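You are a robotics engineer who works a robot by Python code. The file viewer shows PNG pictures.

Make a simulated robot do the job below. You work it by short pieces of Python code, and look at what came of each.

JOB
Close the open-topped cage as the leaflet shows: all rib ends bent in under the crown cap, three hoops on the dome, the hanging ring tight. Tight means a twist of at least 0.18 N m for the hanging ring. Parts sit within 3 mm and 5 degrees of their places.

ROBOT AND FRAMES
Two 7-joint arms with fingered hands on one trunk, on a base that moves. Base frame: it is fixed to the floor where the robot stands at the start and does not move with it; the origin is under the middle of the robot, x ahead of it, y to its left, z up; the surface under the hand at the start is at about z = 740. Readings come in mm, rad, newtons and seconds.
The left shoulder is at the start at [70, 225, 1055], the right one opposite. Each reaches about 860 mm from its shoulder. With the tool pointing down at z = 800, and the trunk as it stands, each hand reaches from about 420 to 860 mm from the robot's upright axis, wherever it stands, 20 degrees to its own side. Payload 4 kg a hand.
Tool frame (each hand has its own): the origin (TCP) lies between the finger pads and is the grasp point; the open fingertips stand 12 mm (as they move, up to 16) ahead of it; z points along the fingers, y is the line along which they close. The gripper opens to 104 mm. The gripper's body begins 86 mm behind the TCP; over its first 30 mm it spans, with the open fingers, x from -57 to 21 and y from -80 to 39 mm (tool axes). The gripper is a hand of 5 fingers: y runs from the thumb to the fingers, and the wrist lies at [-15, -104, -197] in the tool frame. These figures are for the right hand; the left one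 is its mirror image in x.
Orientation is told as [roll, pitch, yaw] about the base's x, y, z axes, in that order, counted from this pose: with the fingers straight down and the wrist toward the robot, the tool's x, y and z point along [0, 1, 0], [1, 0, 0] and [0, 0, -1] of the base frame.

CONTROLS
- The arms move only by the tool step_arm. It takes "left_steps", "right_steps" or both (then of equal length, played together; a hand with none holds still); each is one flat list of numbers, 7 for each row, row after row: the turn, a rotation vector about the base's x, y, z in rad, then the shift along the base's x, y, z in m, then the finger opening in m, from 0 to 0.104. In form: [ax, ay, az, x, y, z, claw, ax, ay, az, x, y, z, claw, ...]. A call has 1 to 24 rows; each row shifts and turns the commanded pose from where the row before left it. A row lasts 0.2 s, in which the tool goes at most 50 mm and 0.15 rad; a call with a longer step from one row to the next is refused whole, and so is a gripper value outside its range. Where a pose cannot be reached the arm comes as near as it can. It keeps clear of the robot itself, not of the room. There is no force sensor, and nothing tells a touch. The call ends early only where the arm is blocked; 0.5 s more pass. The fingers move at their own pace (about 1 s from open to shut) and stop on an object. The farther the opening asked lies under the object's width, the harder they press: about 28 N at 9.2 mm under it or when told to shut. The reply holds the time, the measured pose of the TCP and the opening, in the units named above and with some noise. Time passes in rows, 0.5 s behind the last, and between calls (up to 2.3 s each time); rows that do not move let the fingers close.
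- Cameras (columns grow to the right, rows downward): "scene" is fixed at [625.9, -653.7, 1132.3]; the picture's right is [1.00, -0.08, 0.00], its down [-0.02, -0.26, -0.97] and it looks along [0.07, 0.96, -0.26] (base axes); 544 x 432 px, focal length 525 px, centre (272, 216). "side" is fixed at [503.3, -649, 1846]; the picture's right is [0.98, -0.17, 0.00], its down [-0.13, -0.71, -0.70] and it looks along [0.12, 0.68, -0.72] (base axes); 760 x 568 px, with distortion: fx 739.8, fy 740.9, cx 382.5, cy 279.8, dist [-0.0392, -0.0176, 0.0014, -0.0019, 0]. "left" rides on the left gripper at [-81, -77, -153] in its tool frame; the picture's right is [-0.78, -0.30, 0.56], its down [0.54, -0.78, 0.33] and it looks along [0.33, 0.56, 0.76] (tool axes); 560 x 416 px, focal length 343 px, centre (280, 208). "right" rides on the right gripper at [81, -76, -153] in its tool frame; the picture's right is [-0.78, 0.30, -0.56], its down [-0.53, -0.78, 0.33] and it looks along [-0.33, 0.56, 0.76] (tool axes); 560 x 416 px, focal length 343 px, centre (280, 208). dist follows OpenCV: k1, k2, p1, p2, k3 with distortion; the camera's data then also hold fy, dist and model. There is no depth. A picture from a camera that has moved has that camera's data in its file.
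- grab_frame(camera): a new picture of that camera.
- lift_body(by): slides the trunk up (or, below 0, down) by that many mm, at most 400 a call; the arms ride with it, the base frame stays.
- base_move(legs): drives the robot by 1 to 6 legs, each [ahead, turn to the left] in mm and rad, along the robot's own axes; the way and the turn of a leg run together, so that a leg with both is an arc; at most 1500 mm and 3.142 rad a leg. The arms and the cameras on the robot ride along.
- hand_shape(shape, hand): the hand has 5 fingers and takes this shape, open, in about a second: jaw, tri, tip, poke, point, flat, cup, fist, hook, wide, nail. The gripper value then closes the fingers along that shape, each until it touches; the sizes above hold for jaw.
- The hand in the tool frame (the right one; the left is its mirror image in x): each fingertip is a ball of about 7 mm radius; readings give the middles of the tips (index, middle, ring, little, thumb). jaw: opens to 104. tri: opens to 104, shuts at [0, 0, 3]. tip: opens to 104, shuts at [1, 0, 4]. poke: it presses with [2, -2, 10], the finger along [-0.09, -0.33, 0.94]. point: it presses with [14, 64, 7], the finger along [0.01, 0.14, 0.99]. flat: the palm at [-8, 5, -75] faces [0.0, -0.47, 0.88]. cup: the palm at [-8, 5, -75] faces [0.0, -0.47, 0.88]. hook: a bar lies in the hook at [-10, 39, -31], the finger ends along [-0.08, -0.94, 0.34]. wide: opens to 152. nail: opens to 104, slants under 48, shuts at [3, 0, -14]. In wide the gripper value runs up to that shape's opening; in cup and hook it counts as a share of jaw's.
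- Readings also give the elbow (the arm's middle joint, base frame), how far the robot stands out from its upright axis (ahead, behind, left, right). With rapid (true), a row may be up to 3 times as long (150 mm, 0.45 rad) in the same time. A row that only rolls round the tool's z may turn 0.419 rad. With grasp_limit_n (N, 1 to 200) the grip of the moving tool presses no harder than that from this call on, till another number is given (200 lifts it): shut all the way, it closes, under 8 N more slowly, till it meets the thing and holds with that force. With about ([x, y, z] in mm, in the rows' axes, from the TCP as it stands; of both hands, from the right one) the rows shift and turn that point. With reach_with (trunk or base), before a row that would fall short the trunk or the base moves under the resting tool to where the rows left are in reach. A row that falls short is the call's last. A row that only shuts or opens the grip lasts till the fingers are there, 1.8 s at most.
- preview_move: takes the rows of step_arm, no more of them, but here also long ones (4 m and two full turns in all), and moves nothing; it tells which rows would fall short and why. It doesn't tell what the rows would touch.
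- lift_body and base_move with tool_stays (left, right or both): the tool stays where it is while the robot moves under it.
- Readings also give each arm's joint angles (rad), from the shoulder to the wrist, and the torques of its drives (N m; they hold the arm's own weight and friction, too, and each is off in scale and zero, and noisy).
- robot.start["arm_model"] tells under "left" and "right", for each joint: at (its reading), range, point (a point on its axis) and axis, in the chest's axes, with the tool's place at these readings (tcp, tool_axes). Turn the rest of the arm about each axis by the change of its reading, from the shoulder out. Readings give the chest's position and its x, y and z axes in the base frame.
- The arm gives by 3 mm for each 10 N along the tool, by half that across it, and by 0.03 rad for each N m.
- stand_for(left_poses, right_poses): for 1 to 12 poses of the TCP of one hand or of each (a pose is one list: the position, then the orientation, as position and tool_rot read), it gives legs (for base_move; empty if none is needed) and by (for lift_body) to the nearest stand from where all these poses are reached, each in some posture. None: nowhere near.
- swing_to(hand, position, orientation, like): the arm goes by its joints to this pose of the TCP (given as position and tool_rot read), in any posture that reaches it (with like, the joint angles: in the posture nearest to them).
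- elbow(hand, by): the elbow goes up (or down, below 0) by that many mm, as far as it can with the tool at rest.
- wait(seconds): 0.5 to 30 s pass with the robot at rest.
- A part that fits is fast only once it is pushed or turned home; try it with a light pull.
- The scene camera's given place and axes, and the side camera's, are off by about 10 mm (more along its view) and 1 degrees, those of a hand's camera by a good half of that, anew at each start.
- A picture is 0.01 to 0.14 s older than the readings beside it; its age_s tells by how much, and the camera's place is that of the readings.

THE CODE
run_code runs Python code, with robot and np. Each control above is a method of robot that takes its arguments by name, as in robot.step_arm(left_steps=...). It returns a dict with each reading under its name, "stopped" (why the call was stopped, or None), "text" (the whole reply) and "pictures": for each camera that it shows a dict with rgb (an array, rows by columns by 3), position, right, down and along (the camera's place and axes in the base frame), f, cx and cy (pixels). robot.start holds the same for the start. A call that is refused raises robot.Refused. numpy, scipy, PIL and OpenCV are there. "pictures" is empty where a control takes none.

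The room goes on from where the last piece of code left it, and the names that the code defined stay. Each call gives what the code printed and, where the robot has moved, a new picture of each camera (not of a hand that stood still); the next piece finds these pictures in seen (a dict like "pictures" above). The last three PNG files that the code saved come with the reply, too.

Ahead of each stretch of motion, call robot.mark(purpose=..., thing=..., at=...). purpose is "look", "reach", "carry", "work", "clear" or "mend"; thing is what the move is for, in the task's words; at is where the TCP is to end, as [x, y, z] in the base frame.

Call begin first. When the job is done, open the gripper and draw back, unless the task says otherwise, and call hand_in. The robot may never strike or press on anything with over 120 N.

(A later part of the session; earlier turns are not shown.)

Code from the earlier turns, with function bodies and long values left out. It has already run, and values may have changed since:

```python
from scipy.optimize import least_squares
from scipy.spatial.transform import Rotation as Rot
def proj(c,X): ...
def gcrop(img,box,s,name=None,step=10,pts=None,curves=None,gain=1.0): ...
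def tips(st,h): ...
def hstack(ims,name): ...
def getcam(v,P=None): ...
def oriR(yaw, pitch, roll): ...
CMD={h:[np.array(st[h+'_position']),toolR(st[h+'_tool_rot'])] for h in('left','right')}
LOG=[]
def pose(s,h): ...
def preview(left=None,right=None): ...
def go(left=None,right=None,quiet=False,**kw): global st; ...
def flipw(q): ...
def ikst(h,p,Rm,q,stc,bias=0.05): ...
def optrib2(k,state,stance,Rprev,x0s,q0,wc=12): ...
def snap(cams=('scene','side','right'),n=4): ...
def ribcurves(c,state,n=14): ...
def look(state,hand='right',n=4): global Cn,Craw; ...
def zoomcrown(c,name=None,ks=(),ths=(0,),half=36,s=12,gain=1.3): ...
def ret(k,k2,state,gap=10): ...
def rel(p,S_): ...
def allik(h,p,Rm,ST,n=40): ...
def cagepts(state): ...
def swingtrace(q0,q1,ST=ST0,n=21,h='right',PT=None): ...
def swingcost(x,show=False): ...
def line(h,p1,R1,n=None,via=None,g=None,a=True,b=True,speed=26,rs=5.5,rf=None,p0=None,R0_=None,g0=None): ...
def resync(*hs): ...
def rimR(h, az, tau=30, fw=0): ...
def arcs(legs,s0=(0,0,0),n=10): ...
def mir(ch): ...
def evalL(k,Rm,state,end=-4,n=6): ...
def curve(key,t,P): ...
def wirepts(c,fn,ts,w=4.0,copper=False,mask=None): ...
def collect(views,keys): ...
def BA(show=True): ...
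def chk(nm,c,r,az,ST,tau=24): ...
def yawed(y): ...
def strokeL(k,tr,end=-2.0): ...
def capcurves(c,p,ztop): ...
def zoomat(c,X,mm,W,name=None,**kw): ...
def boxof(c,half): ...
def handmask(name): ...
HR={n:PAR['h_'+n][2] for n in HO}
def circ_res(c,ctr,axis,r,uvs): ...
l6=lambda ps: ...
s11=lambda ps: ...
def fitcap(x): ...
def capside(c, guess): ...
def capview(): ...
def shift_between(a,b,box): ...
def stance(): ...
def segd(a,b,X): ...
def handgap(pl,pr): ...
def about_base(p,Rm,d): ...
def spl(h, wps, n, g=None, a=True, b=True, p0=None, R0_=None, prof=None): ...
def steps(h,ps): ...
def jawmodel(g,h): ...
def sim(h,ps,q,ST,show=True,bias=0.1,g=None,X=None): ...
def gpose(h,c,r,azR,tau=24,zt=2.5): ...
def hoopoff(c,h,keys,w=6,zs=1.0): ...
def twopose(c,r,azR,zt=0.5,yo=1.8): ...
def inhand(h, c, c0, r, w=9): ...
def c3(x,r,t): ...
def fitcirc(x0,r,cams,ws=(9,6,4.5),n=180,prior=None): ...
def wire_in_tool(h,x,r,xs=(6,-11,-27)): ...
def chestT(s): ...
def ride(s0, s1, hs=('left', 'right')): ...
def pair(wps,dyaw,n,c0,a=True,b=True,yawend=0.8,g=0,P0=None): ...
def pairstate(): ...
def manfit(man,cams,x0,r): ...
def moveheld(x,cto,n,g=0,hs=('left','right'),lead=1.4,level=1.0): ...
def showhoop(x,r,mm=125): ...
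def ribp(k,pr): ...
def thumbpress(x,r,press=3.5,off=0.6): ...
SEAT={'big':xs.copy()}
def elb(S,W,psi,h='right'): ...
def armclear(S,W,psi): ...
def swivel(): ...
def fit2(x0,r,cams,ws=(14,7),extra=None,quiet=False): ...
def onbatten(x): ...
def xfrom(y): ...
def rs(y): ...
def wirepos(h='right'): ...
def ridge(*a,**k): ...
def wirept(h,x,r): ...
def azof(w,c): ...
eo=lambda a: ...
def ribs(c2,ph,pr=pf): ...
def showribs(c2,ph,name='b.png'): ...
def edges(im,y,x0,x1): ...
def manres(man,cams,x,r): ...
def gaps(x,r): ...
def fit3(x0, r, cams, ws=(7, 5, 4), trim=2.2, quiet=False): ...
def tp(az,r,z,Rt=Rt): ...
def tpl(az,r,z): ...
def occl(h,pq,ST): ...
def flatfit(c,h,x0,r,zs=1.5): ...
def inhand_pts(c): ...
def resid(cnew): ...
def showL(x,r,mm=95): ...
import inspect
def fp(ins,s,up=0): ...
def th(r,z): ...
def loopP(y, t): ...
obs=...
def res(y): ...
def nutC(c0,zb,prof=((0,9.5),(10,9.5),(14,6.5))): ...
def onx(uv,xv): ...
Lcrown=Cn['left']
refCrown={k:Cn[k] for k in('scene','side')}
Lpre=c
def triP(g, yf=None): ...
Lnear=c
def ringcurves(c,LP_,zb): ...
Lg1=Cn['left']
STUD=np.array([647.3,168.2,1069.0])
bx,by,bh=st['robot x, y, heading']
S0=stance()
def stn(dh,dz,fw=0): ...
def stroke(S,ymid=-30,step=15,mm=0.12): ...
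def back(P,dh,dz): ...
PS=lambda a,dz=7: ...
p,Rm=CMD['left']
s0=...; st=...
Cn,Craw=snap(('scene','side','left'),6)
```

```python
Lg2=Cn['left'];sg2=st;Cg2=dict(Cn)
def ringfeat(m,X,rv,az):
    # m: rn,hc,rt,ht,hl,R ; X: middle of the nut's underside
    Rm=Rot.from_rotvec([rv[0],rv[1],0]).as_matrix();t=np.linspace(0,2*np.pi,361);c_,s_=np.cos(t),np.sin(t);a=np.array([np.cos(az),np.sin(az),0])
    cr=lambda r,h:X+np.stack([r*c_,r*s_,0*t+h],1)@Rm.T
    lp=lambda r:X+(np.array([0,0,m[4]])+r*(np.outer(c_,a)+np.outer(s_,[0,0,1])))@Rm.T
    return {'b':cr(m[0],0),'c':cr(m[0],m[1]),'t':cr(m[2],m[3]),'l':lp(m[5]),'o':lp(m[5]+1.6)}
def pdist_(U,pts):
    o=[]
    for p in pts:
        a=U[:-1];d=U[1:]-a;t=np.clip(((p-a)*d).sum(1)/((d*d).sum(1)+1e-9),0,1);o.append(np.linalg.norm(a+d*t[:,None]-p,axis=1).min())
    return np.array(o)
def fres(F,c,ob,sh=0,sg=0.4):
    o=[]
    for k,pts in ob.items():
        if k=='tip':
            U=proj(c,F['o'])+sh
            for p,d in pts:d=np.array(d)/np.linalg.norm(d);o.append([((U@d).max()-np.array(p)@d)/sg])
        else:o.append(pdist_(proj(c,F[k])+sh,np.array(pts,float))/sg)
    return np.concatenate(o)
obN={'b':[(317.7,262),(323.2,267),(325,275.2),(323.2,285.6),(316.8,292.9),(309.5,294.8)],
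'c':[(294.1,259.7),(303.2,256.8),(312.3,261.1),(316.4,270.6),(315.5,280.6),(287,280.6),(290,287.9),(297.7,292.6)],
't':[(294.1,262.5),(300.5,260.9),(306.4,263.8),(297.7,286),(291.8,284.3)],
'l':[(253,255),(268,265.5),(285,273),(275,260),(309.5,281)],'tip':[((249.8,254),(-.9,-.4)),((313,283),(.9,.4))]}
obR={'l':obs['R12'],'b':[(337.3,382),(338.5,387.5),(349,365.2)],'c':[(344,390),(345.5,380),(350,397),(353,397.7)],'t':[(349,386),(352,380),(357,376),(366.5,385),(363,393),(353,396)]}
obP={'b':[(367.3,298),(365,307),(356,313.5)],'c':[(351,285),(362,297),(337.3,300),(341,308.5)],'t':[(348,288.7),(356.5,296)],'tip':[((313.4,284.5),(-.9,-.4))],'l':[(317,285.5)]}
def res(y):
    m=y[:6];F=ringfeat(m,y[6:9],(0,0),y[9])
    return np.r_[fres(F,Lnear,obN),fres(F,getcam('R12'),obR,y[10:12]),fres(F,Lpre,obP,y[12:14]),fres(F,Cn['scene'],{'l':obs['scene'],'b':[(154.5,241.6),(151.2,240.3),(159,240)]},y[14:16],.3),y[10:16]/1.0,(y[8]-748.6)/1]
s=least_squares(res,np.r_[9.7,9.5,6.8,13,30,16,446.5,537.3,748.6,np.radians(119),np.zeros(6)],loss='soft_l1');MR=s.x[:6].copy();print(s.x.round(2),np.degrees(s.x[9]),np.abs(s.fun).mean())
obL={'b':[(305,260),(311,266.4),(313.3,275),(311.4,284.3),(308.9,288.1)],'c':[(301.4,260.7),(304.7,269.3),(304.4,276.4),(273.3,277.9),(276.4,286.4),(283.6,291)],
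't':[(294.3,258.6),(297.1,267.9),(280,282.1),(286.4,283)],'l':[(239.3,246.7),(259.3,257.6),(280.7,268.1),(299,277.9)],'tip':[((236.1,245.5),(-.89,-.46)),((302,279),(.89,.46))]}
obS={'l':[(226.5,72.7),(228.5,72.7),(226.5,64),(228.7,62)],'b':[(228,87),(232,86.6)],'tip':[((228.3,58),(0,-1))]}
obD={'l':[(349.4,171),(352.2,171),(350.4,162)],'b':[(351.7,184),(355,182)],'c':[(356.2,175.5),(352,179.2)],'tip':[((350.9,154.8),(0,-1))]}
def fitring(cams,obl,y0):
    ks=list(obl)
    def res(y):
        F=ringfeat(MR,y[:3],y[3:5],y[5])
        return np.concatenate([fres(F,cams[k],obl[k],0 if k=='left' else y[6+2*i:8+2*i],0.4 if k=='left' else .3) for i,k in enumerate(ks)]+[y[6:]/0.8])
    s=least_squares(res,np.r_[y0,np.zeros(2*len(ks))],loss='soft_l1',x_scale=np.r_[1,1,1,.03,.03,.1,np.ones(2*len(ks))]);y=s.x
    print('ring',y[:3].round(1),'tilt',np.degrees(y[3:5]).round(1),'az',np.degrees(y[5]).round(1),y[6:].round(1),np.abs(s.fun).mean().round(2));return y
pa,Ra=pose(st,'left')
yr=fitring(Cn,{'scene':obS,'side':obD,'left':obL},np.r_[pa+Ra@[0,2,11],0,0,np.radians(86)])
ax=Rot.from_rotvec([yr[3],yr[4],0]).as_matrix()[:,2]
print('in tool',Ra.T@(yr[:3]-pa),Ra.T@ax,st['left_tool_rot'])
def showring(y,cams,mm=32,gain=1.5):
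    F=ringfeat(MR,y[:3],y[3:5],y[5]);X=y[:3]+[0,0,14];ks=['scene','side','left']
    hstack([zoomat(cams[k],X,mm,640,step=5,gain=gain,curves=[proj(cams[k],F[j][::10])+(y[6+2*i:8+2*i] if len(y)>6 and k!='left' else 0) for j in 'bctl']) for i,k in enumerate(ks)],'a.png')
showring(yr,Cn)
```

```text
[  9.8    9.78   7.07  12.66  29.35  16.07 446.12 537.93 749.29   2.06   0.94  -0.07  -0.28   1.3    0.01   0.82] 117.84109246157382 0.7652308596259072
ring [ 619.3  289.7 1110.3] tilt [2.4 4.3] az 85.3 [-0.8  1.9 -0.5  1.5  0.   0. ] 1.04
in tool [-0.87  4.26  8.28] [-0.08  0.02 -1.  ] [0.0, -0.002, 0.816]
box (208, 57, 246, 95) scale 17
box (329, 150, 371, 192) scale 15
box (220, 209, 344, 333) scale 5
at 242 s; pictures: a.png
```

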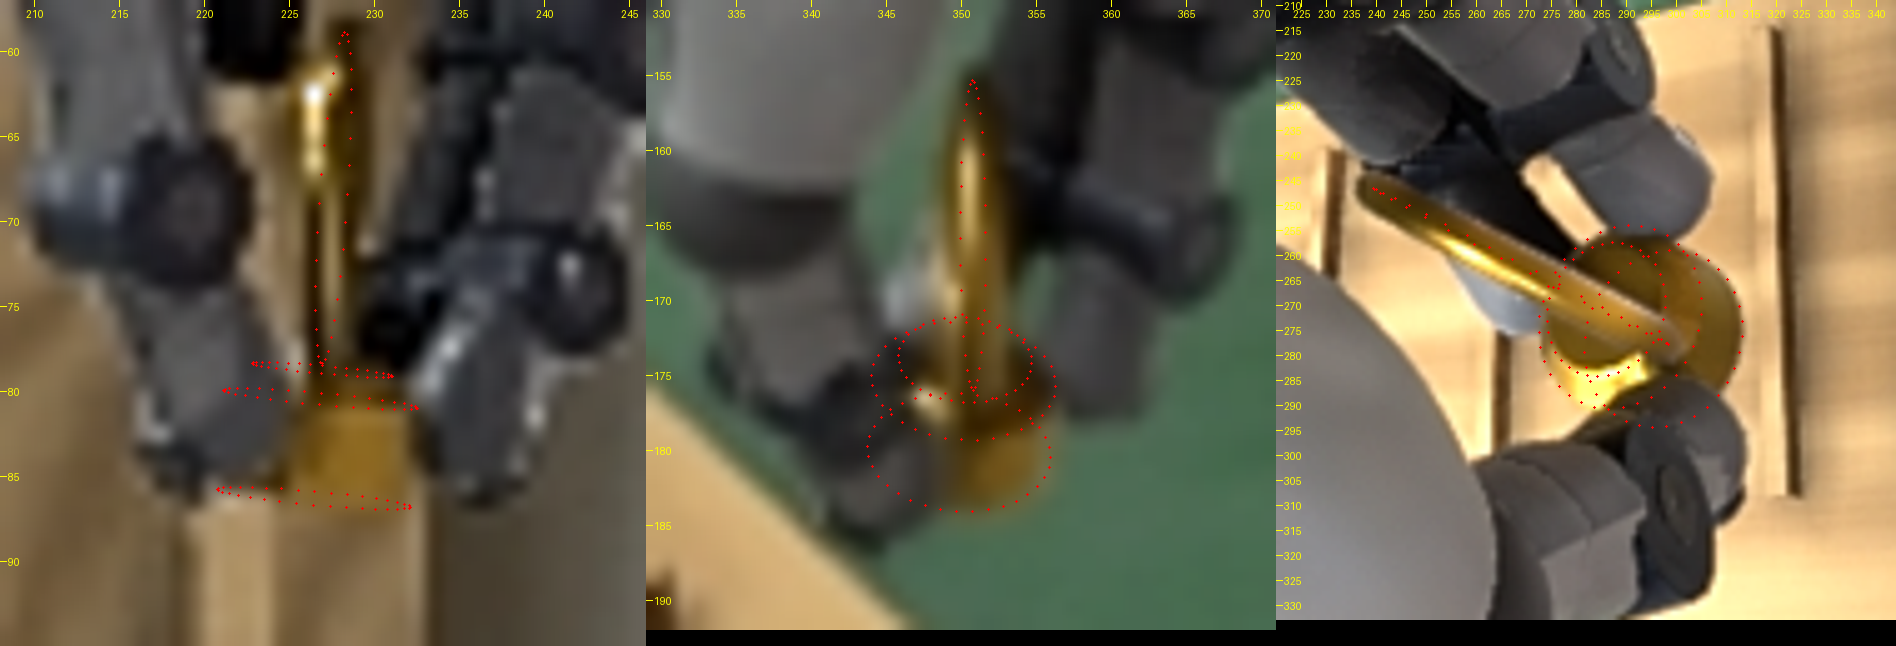

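```python
def alignR(Rm,a_tool):
    a=Rm@a_tool;a=a/np.linalg.norm(a);v=np.cross(a,[0,0,1.]);s_=np.linalg.norm(v)
    return Rot.from_rotvec(v/s_*np.arcsin(s_)).as_matrix()@Rm if s_>1e-9 else Rm
NB=np.array([0,3,10.5]);AX=np.array([-0.075,0.02,-1])
Rh=alignR(oriR(50,0,0),AX)
pa,Ra=pose(st,'left');print(CMD['left'][0]-pa)
ph=STUD+[0,0,6]-Rh@NB
ps=line('left',ph,Rh,n=9,via=[np.array([640,190,1122.]),ph+[0,0,14]],g=0)
sim('left',ps,np.array(st['left_joint angles']),stance(),show=False,g=16);print(preview(left=ps))
go(left=ps)
Cn,Craw=snap(('scene','side','left'),8)
pa,Ra=pose(st,'left');ax=Ra@AX;yr=np.r_[pa+Ra@NB,-ax[1],ax[0],np.radians(88.5)];print(yr)
def capC(c0):
    t=np.linspace(0,2*np.pi,48);return [np.stack([c0[0]+r*np.cos(t),c0[1]+r*np.sin(t),0*t+c0[2]+h],1) for h,r in((0,2.2),(-6.5,3),(-6.5,12),(-22,28))]
def showring(y,cams,mm=34,gain=1.5,c0=None,sh=None):
    F=ringfeat(MR,y[:3],y[3:5],y[5]);X=y[:3]+[0,0,6];c0=STUD if c0 is None else c0;sh=sh or {}
    ims=[zoomat(cams[k],X,mm,900,step=5,gain=gain,curves=[proj(cams[k],F[j][::10])+sh.get(k,0) for j in 'bctl']+[proj(cams[k],c_)+sh.get(k,0) for c_ in capC(c0)]) for k in('scene','side','left')]
    hstack(ims[:2],'a.png');ims[2].save('b.png')
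showring(yr,Cn)
```

```text
[ 0.88  0.27 -0.3 ]
left maxerr 0 min margin 0.28 hand [96, 87, 76, 62, 49, 36, 27, 17, 10] arm 191 q end [ 1.65  0.32 -1.98  1.8   1.1  -1.68  2.56] elb [ 540.  389. 1398.]
every row is in reach
left t 244.3 pos [ 644.2  165.8 1086.6] err [-0.44 -0.45  1.19] rot err [ 0.05 -0.57 -0.15] grip 16.9 
   q [1.545, 0.361, -1.845, 1.813, 1.007, -1.794, 2.501] tau [18.17, -0.16, 6.57, 0.39, -0.41, -0.58, 0.03]
[ 646.97  167.76 1076.22    0.     -0.01    1.54]
box (222, 82, 268, 128) scale 20
box (357, 217, 403, 263) scale 20
box (226, 207, 352, 333) scale 7
at 244 s; pictures: scene, left, side, a.png, b.png
```

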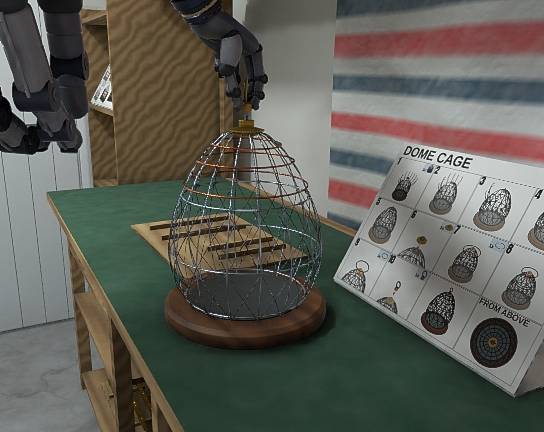

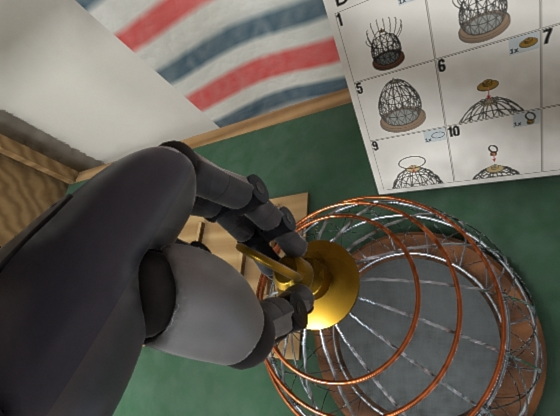

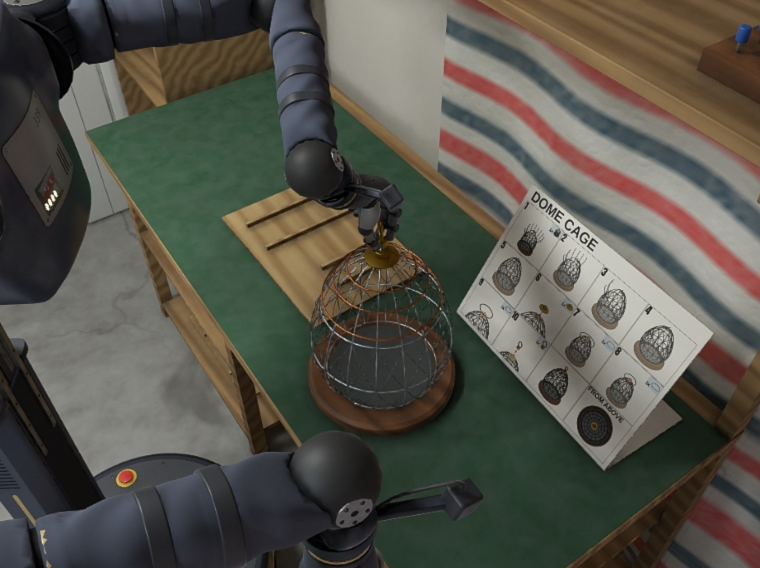

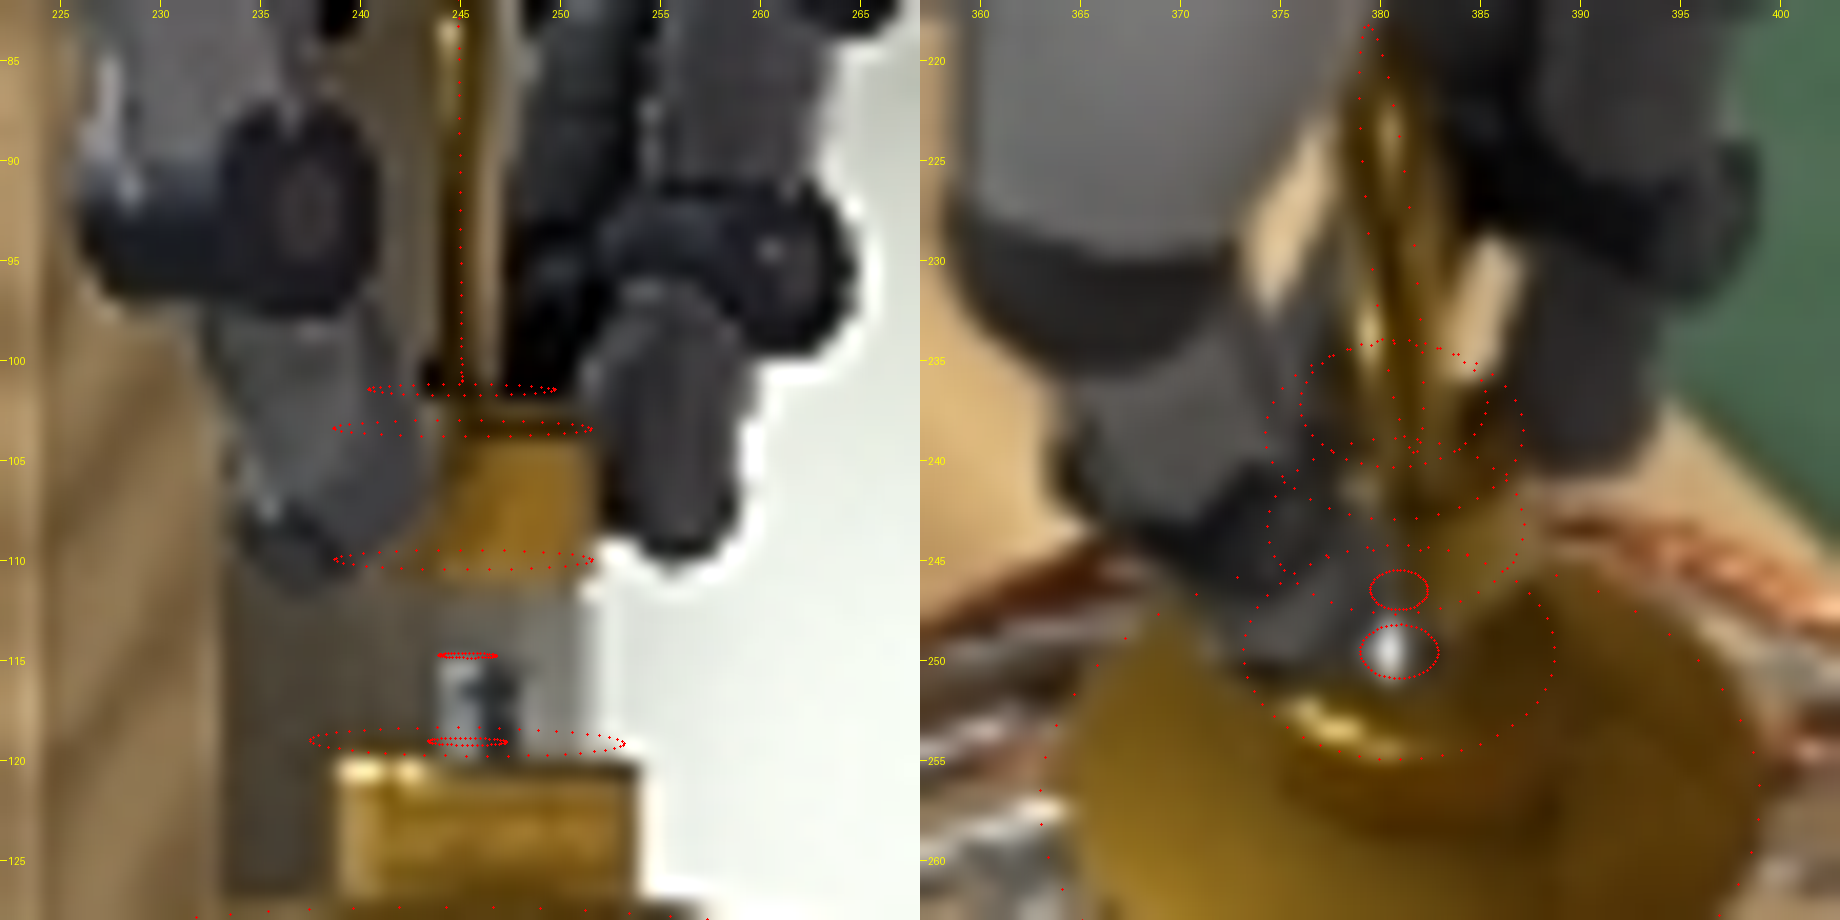

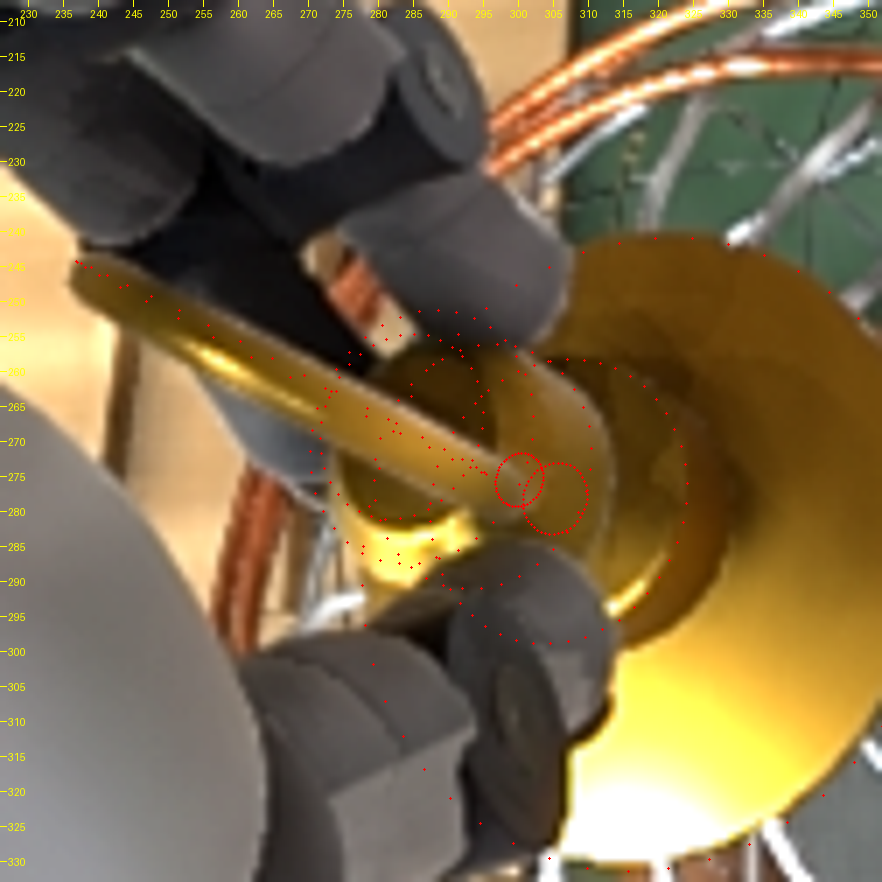

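```python
def capfeat(c0,hf=22,rk=11.7,hk=10.5):
    t=np.linspace(0,2*np.pi,361);cr=lambda r,h:np.stack([c0[0]+r*np.cos(t),c0[1]+r*np.sin(t),0*t+c0[2]+h],1)
    return {'k':cr(rk,0),'kb':cr(rk,-hk),'f':cr(28,-hf)}
def edge(c,U3,side,px,sh):
    U=proj(c,U3)+sh;return ((U[:,0].max() if side>0 else U[:,0].min())-px)
oL={'b':[(300.3,257),(308.1,262),(312.4,269.9),(313.3,277),(310.3,286.3)],'c':[(273.1,274.1),(275.3,284.1),(283.1,291),(304.7,269.3),(304.4,276.4)],'t':[(296.5,267),(278.9,280.1),(286,282.4)],'l':[(240.3,247),(258.9,257.7),(280.3,268.7),(298.9,277.7)],'tip':[((235.7,245.8),(-.89,-.46)),((302.1,278.9),(.89,.46))]}
kL={'k':[(314.6,259.6),(321,265.9),(323.9,275.6),(322.4,286.3),(318.1,292),(313.9,294.9)],'kb':[(330,281.3),(326,293.4),(318.9,298.4)],'f':[(320.3,240),(337.4,243.3),(348.1,252),(318.9,330.4),(336,325.6),(348.9,315.6)]}
def res(y):
    F=ringfeat(MR,y[:3],y[3:5],y[5]);K=capfeat(np.r_[y[6:8],1062.5],y[8],y[9],y[10]);sS,sD,sL=y[11:13],y[13:15],y[15:17];S=Cn['scene']
    return np.r_[fres(F,Cn['left'],oL,sL),fres(K,Cn['left'],kL,sL,.5),
      fres(F,S,{'l':[(245.2,87),(245,99.5)],'tip':[]},sS,.25) if 0 else fres(F,S,{'l':[(245.2,87),(245,99.5)]},sS,.25),
      ((proj(S,F['b'])+sS)[:,1].max()-111.5)/.25,((proj(S,F['c'])+sS)[:,1].max()-104)/.3,edge(S,F['b'],1,252.1,sS)/.3,
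      ((proj(S,K['k'])+sS)[:,1].max()-120.3)/.25,edge(S,K['k'],1,254,sS)/.3,edge(S,K['k'],-1,238.7,sS)/.3,
      fres(F,Cn['side'],{'b':[(386,246.5),(384,247.7),(388,243.5)],'c':[(384.5,242)]},sD,.35),fres(K,Cn['side'],{'k':[(380.2,254.6),(378,253.7)],'kb':[(381,259.4)]},sD,.35),
      y[11:15]/1,y[15:]/1.5,(y[8]-16)/3,(y[9]-11.8)/.4,(y[10]-10)/2]
s=least_squares(res,np.r_[yr[:6],647.3,168.2,15.5,11.8,10,np.zeros(6)],loss='soft_l1',x_scale=np.r_[1,1,1,.03,.03,.1,np.ones(11)]);y=s.x
cov=np.linalg.inv(s.jac.T@s.jac);J=np.zeros((2,17));J[0,0]=J[1,1]=1;J[0,6]=J[1,7]=-1
print('ring',y[:3].round(2),np.degrees(y[3:6]).round(1),'cap',y[6:11].round(2),'shifts',y[11:].round(1),np.abs(s.fun).mean())
print('ring-cap',(y[:2]-y[6:8]).round(2),'+-',np.sqrt(np.diag(J@cov@J.T)).round(2),'tilt +-',np.degrees(np.sqrt(np.diag(cov))[3:5]).round(1))
yfit=y.copy()
c=Lcrown;K=capfeat(np.r_[647.3,168.0,1062.5],y[8],y[9],y[10])
zoomat(c,STUD-[0,0,8],22,1000,'a.png',step=5,curves=[proj(c,K[j][::8]) for j in K]+[proj(c,c_) for c_ in capC(np.r_[647.3,168.0,1069])[:2]],gain=1.5)
```

```text
ring [ 646.9   164.86 1076.84] [ 0.6 -0.7 88. ] cap [648.16 167.47  15.12  11.64   9.28] shifts [ 0.3  0.6  0.2 -0.6 -1.1  0.2] 0.925762050252516
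ring-cap [-1.26 -2.62] +- [0.29 0.51] tilt +- [0.8 0.4]
box (296, 244, 368, 316) scale 14
at 244 s; pictures: a.png
```

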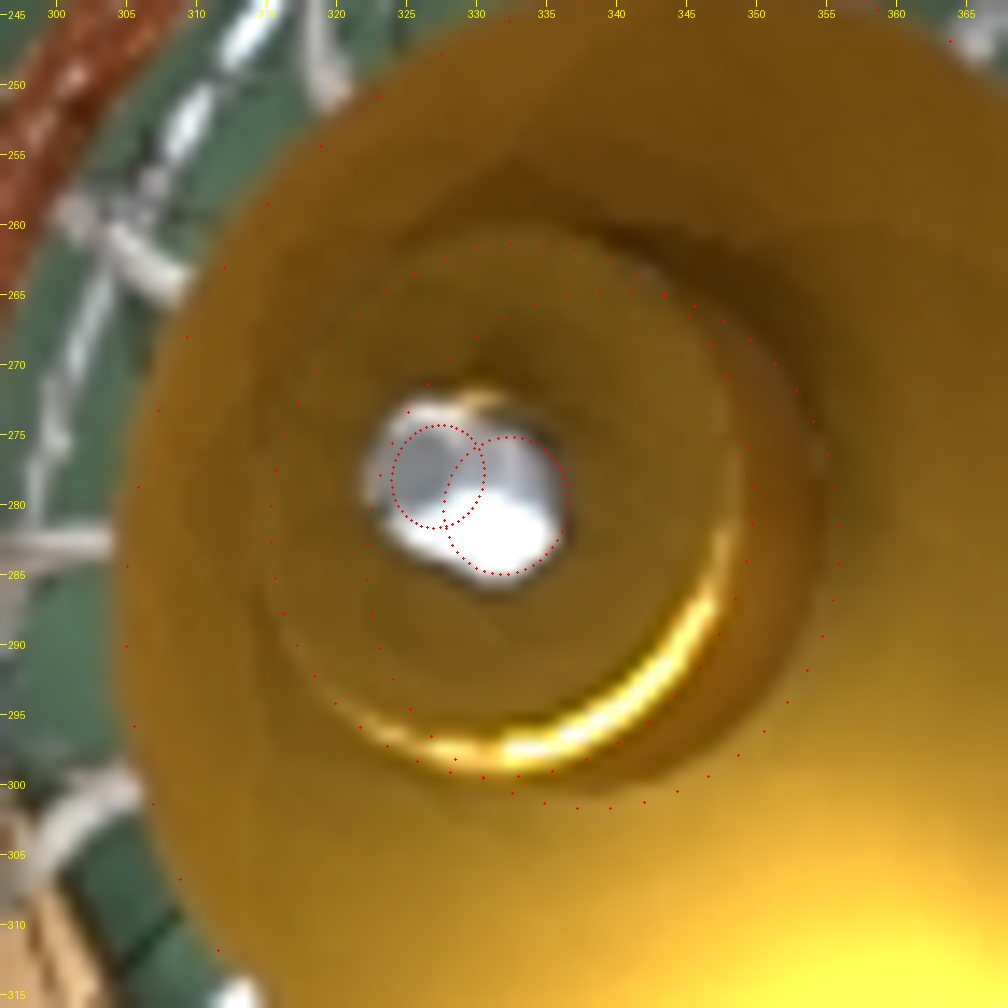

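```python
p,Rm=CMD['left'];pb=pose(st,'left')[0]
go(left=[(p+[1.1,2.1,-2.5],Rm,0),(p+[1.1,2.1,-5],Rm,0)])
pa,Ra=pose(st,'left');print(pa-pb)
Cn,Craw=snap(('scene','side','left'),12)
yr=yfit[:6].copy();yr[:3]+=pa-pb
def show2(y,cap,sh,mm=24,gain=1.6,cams=None):
    cams=cams or Cn
    F=ringfeat(MR,y[:3],y[3:5],y[5]);K=capfeat(np.r_[cap[:2],1062.5],*cap[2:5]);X=np.r_[cap[:2],1072]
    ims=[zoomat(cams[k],X,mm,900,step=2 if k!='left' else 5,gain=gain,curves=[proj(cams[k],F[j][::15])+sh[2*i:2*i+2] for j in 'bctl']+[proj(cams[k],K[j][::15])+sh[2*i:2*i+2] for j in K]) for i,k in enumerate(('scene','side','left'))]
    hstack(ims[:2],'a.png');ims[2].save('b.png')
show2(yr,yfit[6:11],yfit[11:])
```

```text
left t 245.1 pos [ 645.5  168.9 1080.9] err [-0.24  0.55  0.49] rot err [ 0.08 -0.45 -0.14] grip 16.4 
   q [1.536, 0.368, -1.852, 1.812, 0.997, -1.784, 2.499] tau [17.17, -1.03, 6.34, 0.6, -0.48, -0.81, 0.03]
[ 1.3  3.1 -5.7]
box (229, 96, 261, 128) scale 28
box (365, 229, 397, 261) scale 28
box (253, 233, 341, 321) scale 10
at 245 s; pictures: scene, left, side, a.png, b.png
```

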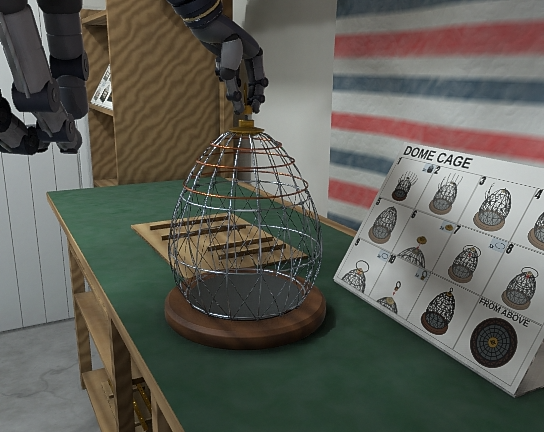

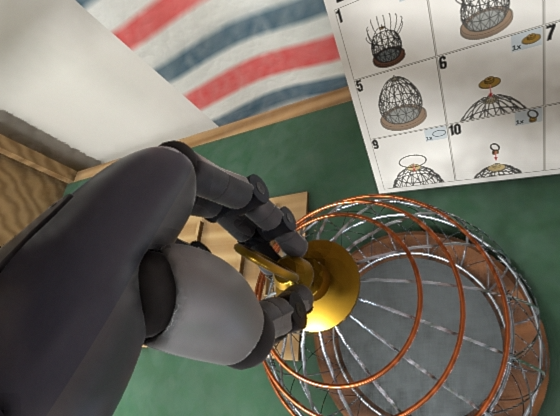

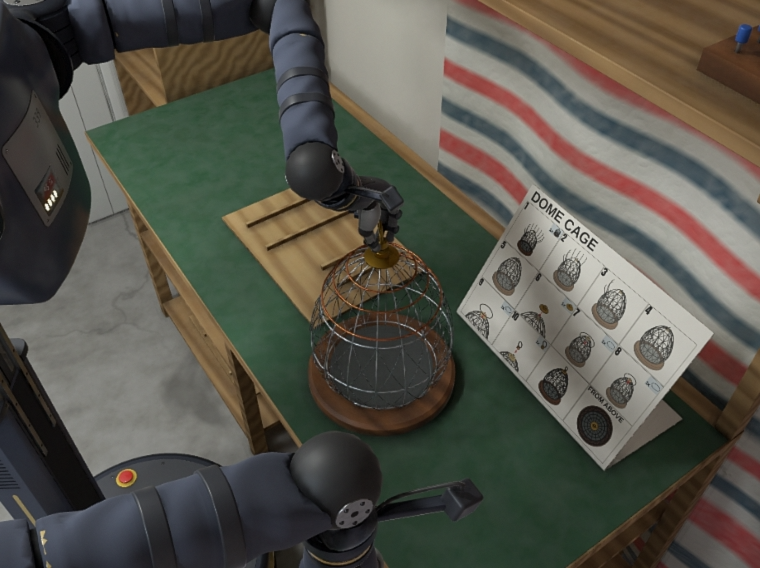

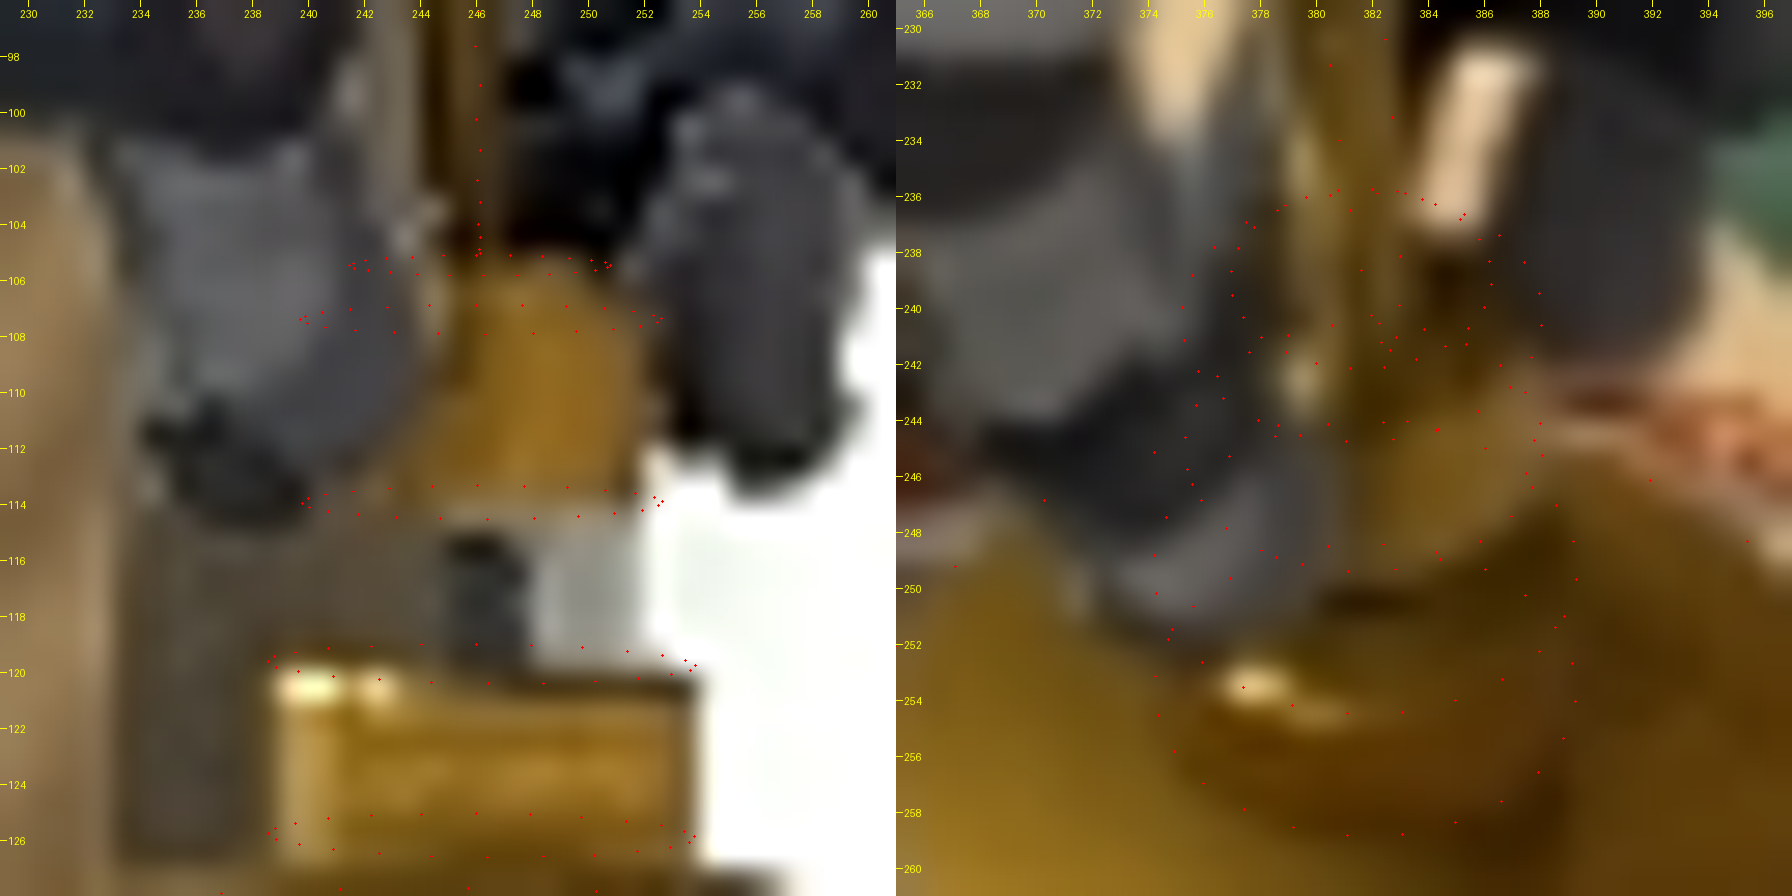

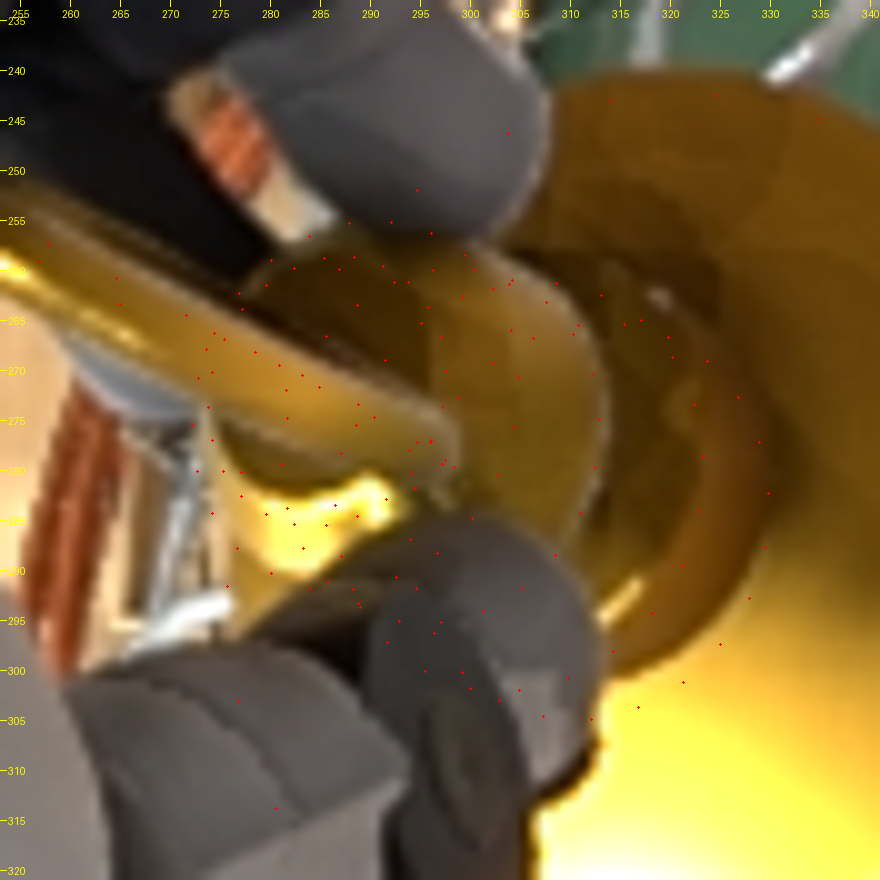

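```python
Lg3=Cn['left'];Cg3=dict(Cn)
hstack([gcrop(c_['rgb'],(225,230,370,340),6.3,None,step=5,gain=1.6) for c_ in(Lg2,Cn['left'])],'a.png')
hstack([gcrop(refCrown['scene']['rgb'],(222,76,270,140),14,None,step=2,gain=1.5),gcrop(Cn['scene']['rgb'],(222,76,270,140),14,None,step=2,gain=1.5)],'b.png')
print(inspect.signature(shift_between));print(st['left_fingertips'])
print(fit3(SEAT['mid'],HR['mid'],{k:Cn[k] for k in('scene','side')}),fit3(SEAT['mid'],HR['mid'],refCrown))
```

```text
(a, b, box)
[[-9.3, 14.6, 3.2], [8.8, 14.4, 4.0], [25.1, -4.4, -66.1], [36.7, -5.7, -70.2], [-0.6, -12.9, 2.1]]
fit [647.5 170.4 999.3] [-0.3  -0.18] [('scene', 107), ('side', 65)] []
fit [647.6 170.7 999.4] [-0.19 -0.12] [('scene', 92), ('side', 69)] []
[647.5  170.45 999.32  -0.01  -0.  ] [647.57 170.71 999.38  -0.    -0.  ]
at 245 s; pictures: a.png, b.png
```

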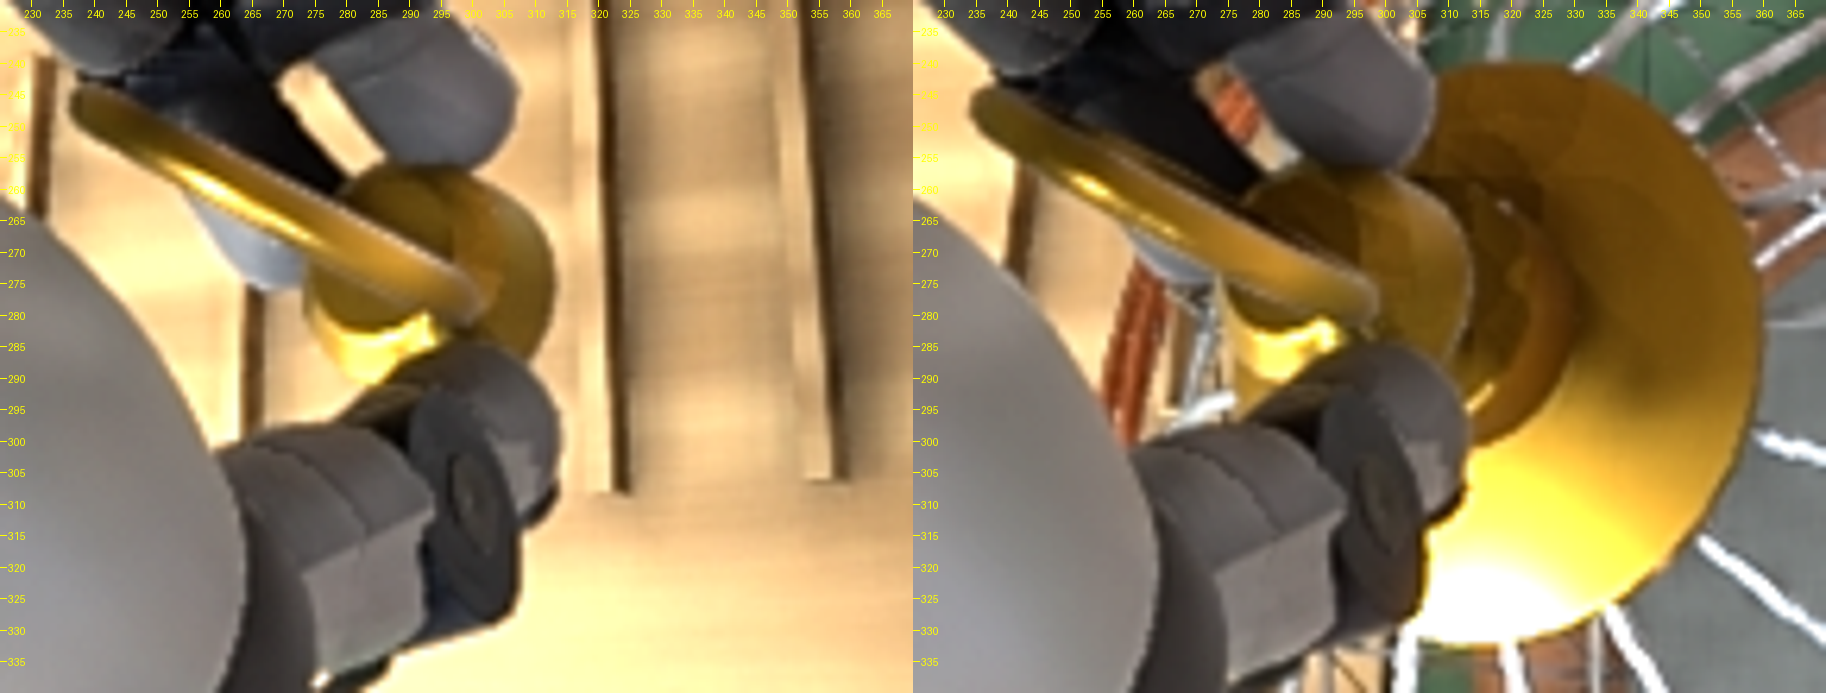

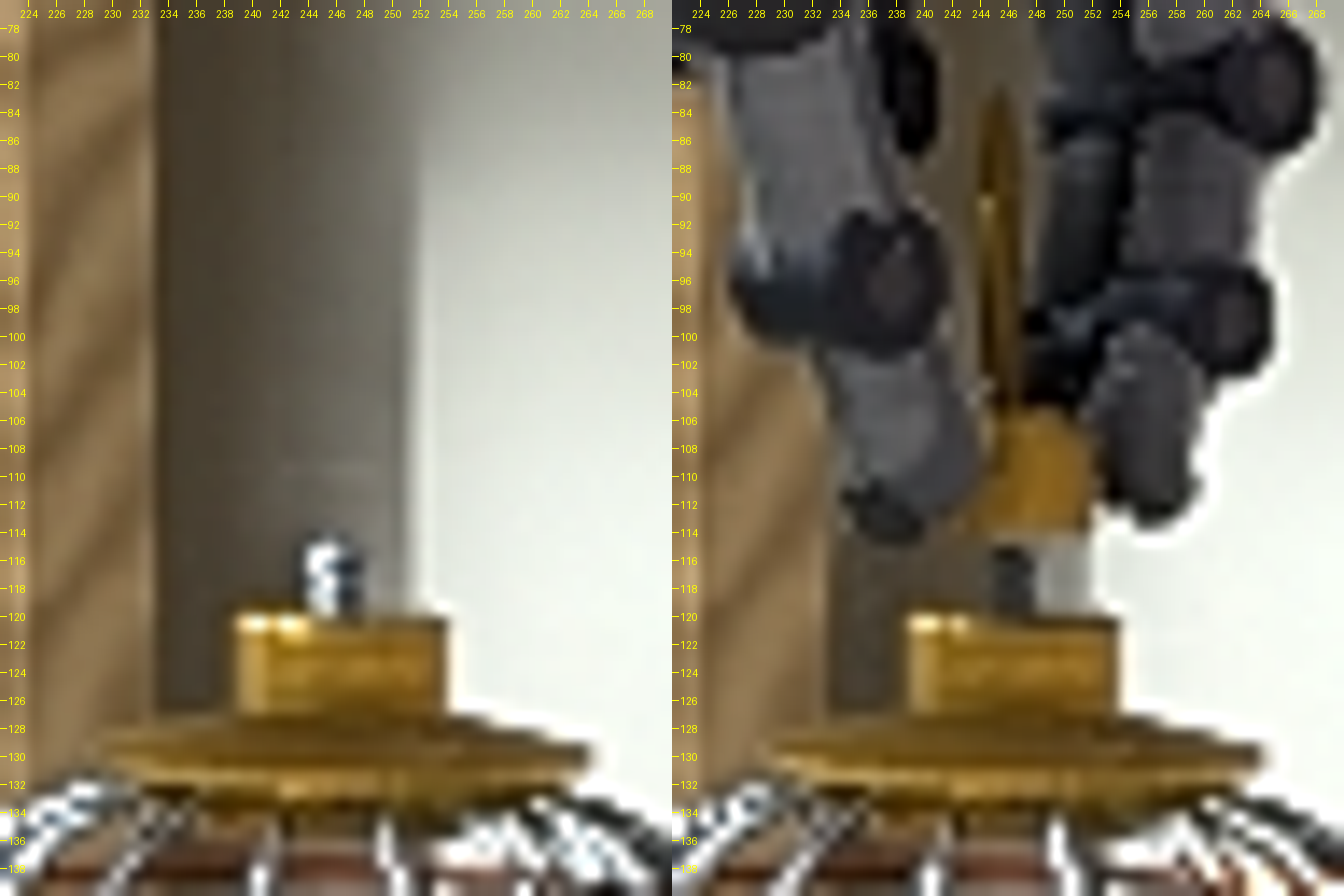

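```python
def fitboth(oL,kL,sc,sd,y0):
    def res(y):
        F=ringfeat(MR,y[:3],y[3:5],y[5]);K=capfeat(np.r_[y[6:8],1062.5],y[8],y[9],y[10]);sS,sD,sL=y[11:13],y[13:15],y[15:17];S=Cn['scene']
        return np.r_[fres(F,Cn['left'],oL,sL),fres(K,Cn['left'],kL,sL,.5),fres(F,S,sc['o'],sS,.25),
          ((proj(S,F['b'])+sS)[:,1].max()-sc['bot'])/.25,edge(S,F['b'],1,sc['right'],sS)/.3,
          ((proj(S,K['k'])+sS)[:,1].max()-120.3)/.25,edge(S,K['k'],1,254,sS)/.3,edge(S,K['k'],-1,238.7,sS)/.3,
          fres(F,Cn['side'],sd,sD,.35),fres(K,Cn['side'],{'k':[(380.2,254.5),(377.9,253.6)],'kb':[(381,259.4)]},sD,.35),
          y[11:15]/1,y[15:]/1.5,(y[8]-15.1)/1,(y[9]-11.8)/.4,(y[10]-9.5)/1]
    s=least_squares(res,y0,loss='soft_l1',x_scale=np.r_[1,1,1,.03,.03,.1,np.ones(11)]);y=s.x
    print('ring',y[:3].round(2),np.degrees(y[3:6]).round(1),'cap',y[6:11].round(2),'shifts',y[11:].round(1),np.abs(s.fun).mean().round(2),'ring-cap',(y[:2]-y[6:8]).round(2));return y
oL={'b':[(301,257.7),(308,261.3),(312.5,267),(314,274),(312.8,282),(310,287.5)],'c':[(274.2,275.5),(276.5,285),(283,290.5),(304,273)],'t':[(296,268),(277,280),(282,282)],'l':[(238,247.8),(257.9,260.2),(280.1,271.3),(295.2,276.8)],'tip':[((234,246.5),(-.89,-.46)),((298.8,278.5),(.89,.46))]}
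kL={'k':[(319,263),(322.5,273),(322,283),(317,291.5),(313.5,294.5)],'kb':[(330.3,280),(326.5,292),(318,299.7)],'f':[(320,239.7),(338,244),(359.8,281),(352.5,310),(317,332.7),(335,327.5)]}
y0=yfit.copy();y0[:3]=yr[:3]
MR0=MR.copy()
for rn in(9.8,10.0):
    MR=MR0.copy();MR[0]=rn
    yf2=fitboth(oL,kL,{'o':{'l':[(245.4,85),(245.6,100)],'tip':[((245.4,82.3),(0,-1))]},'bot':114.2,'right':252.1},{'b':[(383,249.6),(385.5,248.5),(387.8,246.5)]},y0)
MR=MR0
show2(yf2[:6],yf2[6:11],yf2[11:])
```

```text
ring [ 648.52  168.21 1070.8 ] [-4.7 -2.  87.9] cap [649.06 169.66  15.38  11.79  10.01] shifts [-0.1  0.5 -0.3  0.3  0.7 -0.2] 0.62 ring-cap [-0.54 -1.45]
ring [ 648.57  168.77 1070.65] [-4.3 -2.1 87.9] cap [649.05 169.88  15.38  11.78  10.  ] shifts [-0.1  0.4 -0.3  0.4  1.  -0.1] 0.67 ring-cap [-0.49 -1.11]
box (230, 96, 262, 128) scale 28
box (365, 228, 397, 260) scale 28
box (251, 229, 339, 317) scale 10
at 245 s; pictures: a.png, b.png
```

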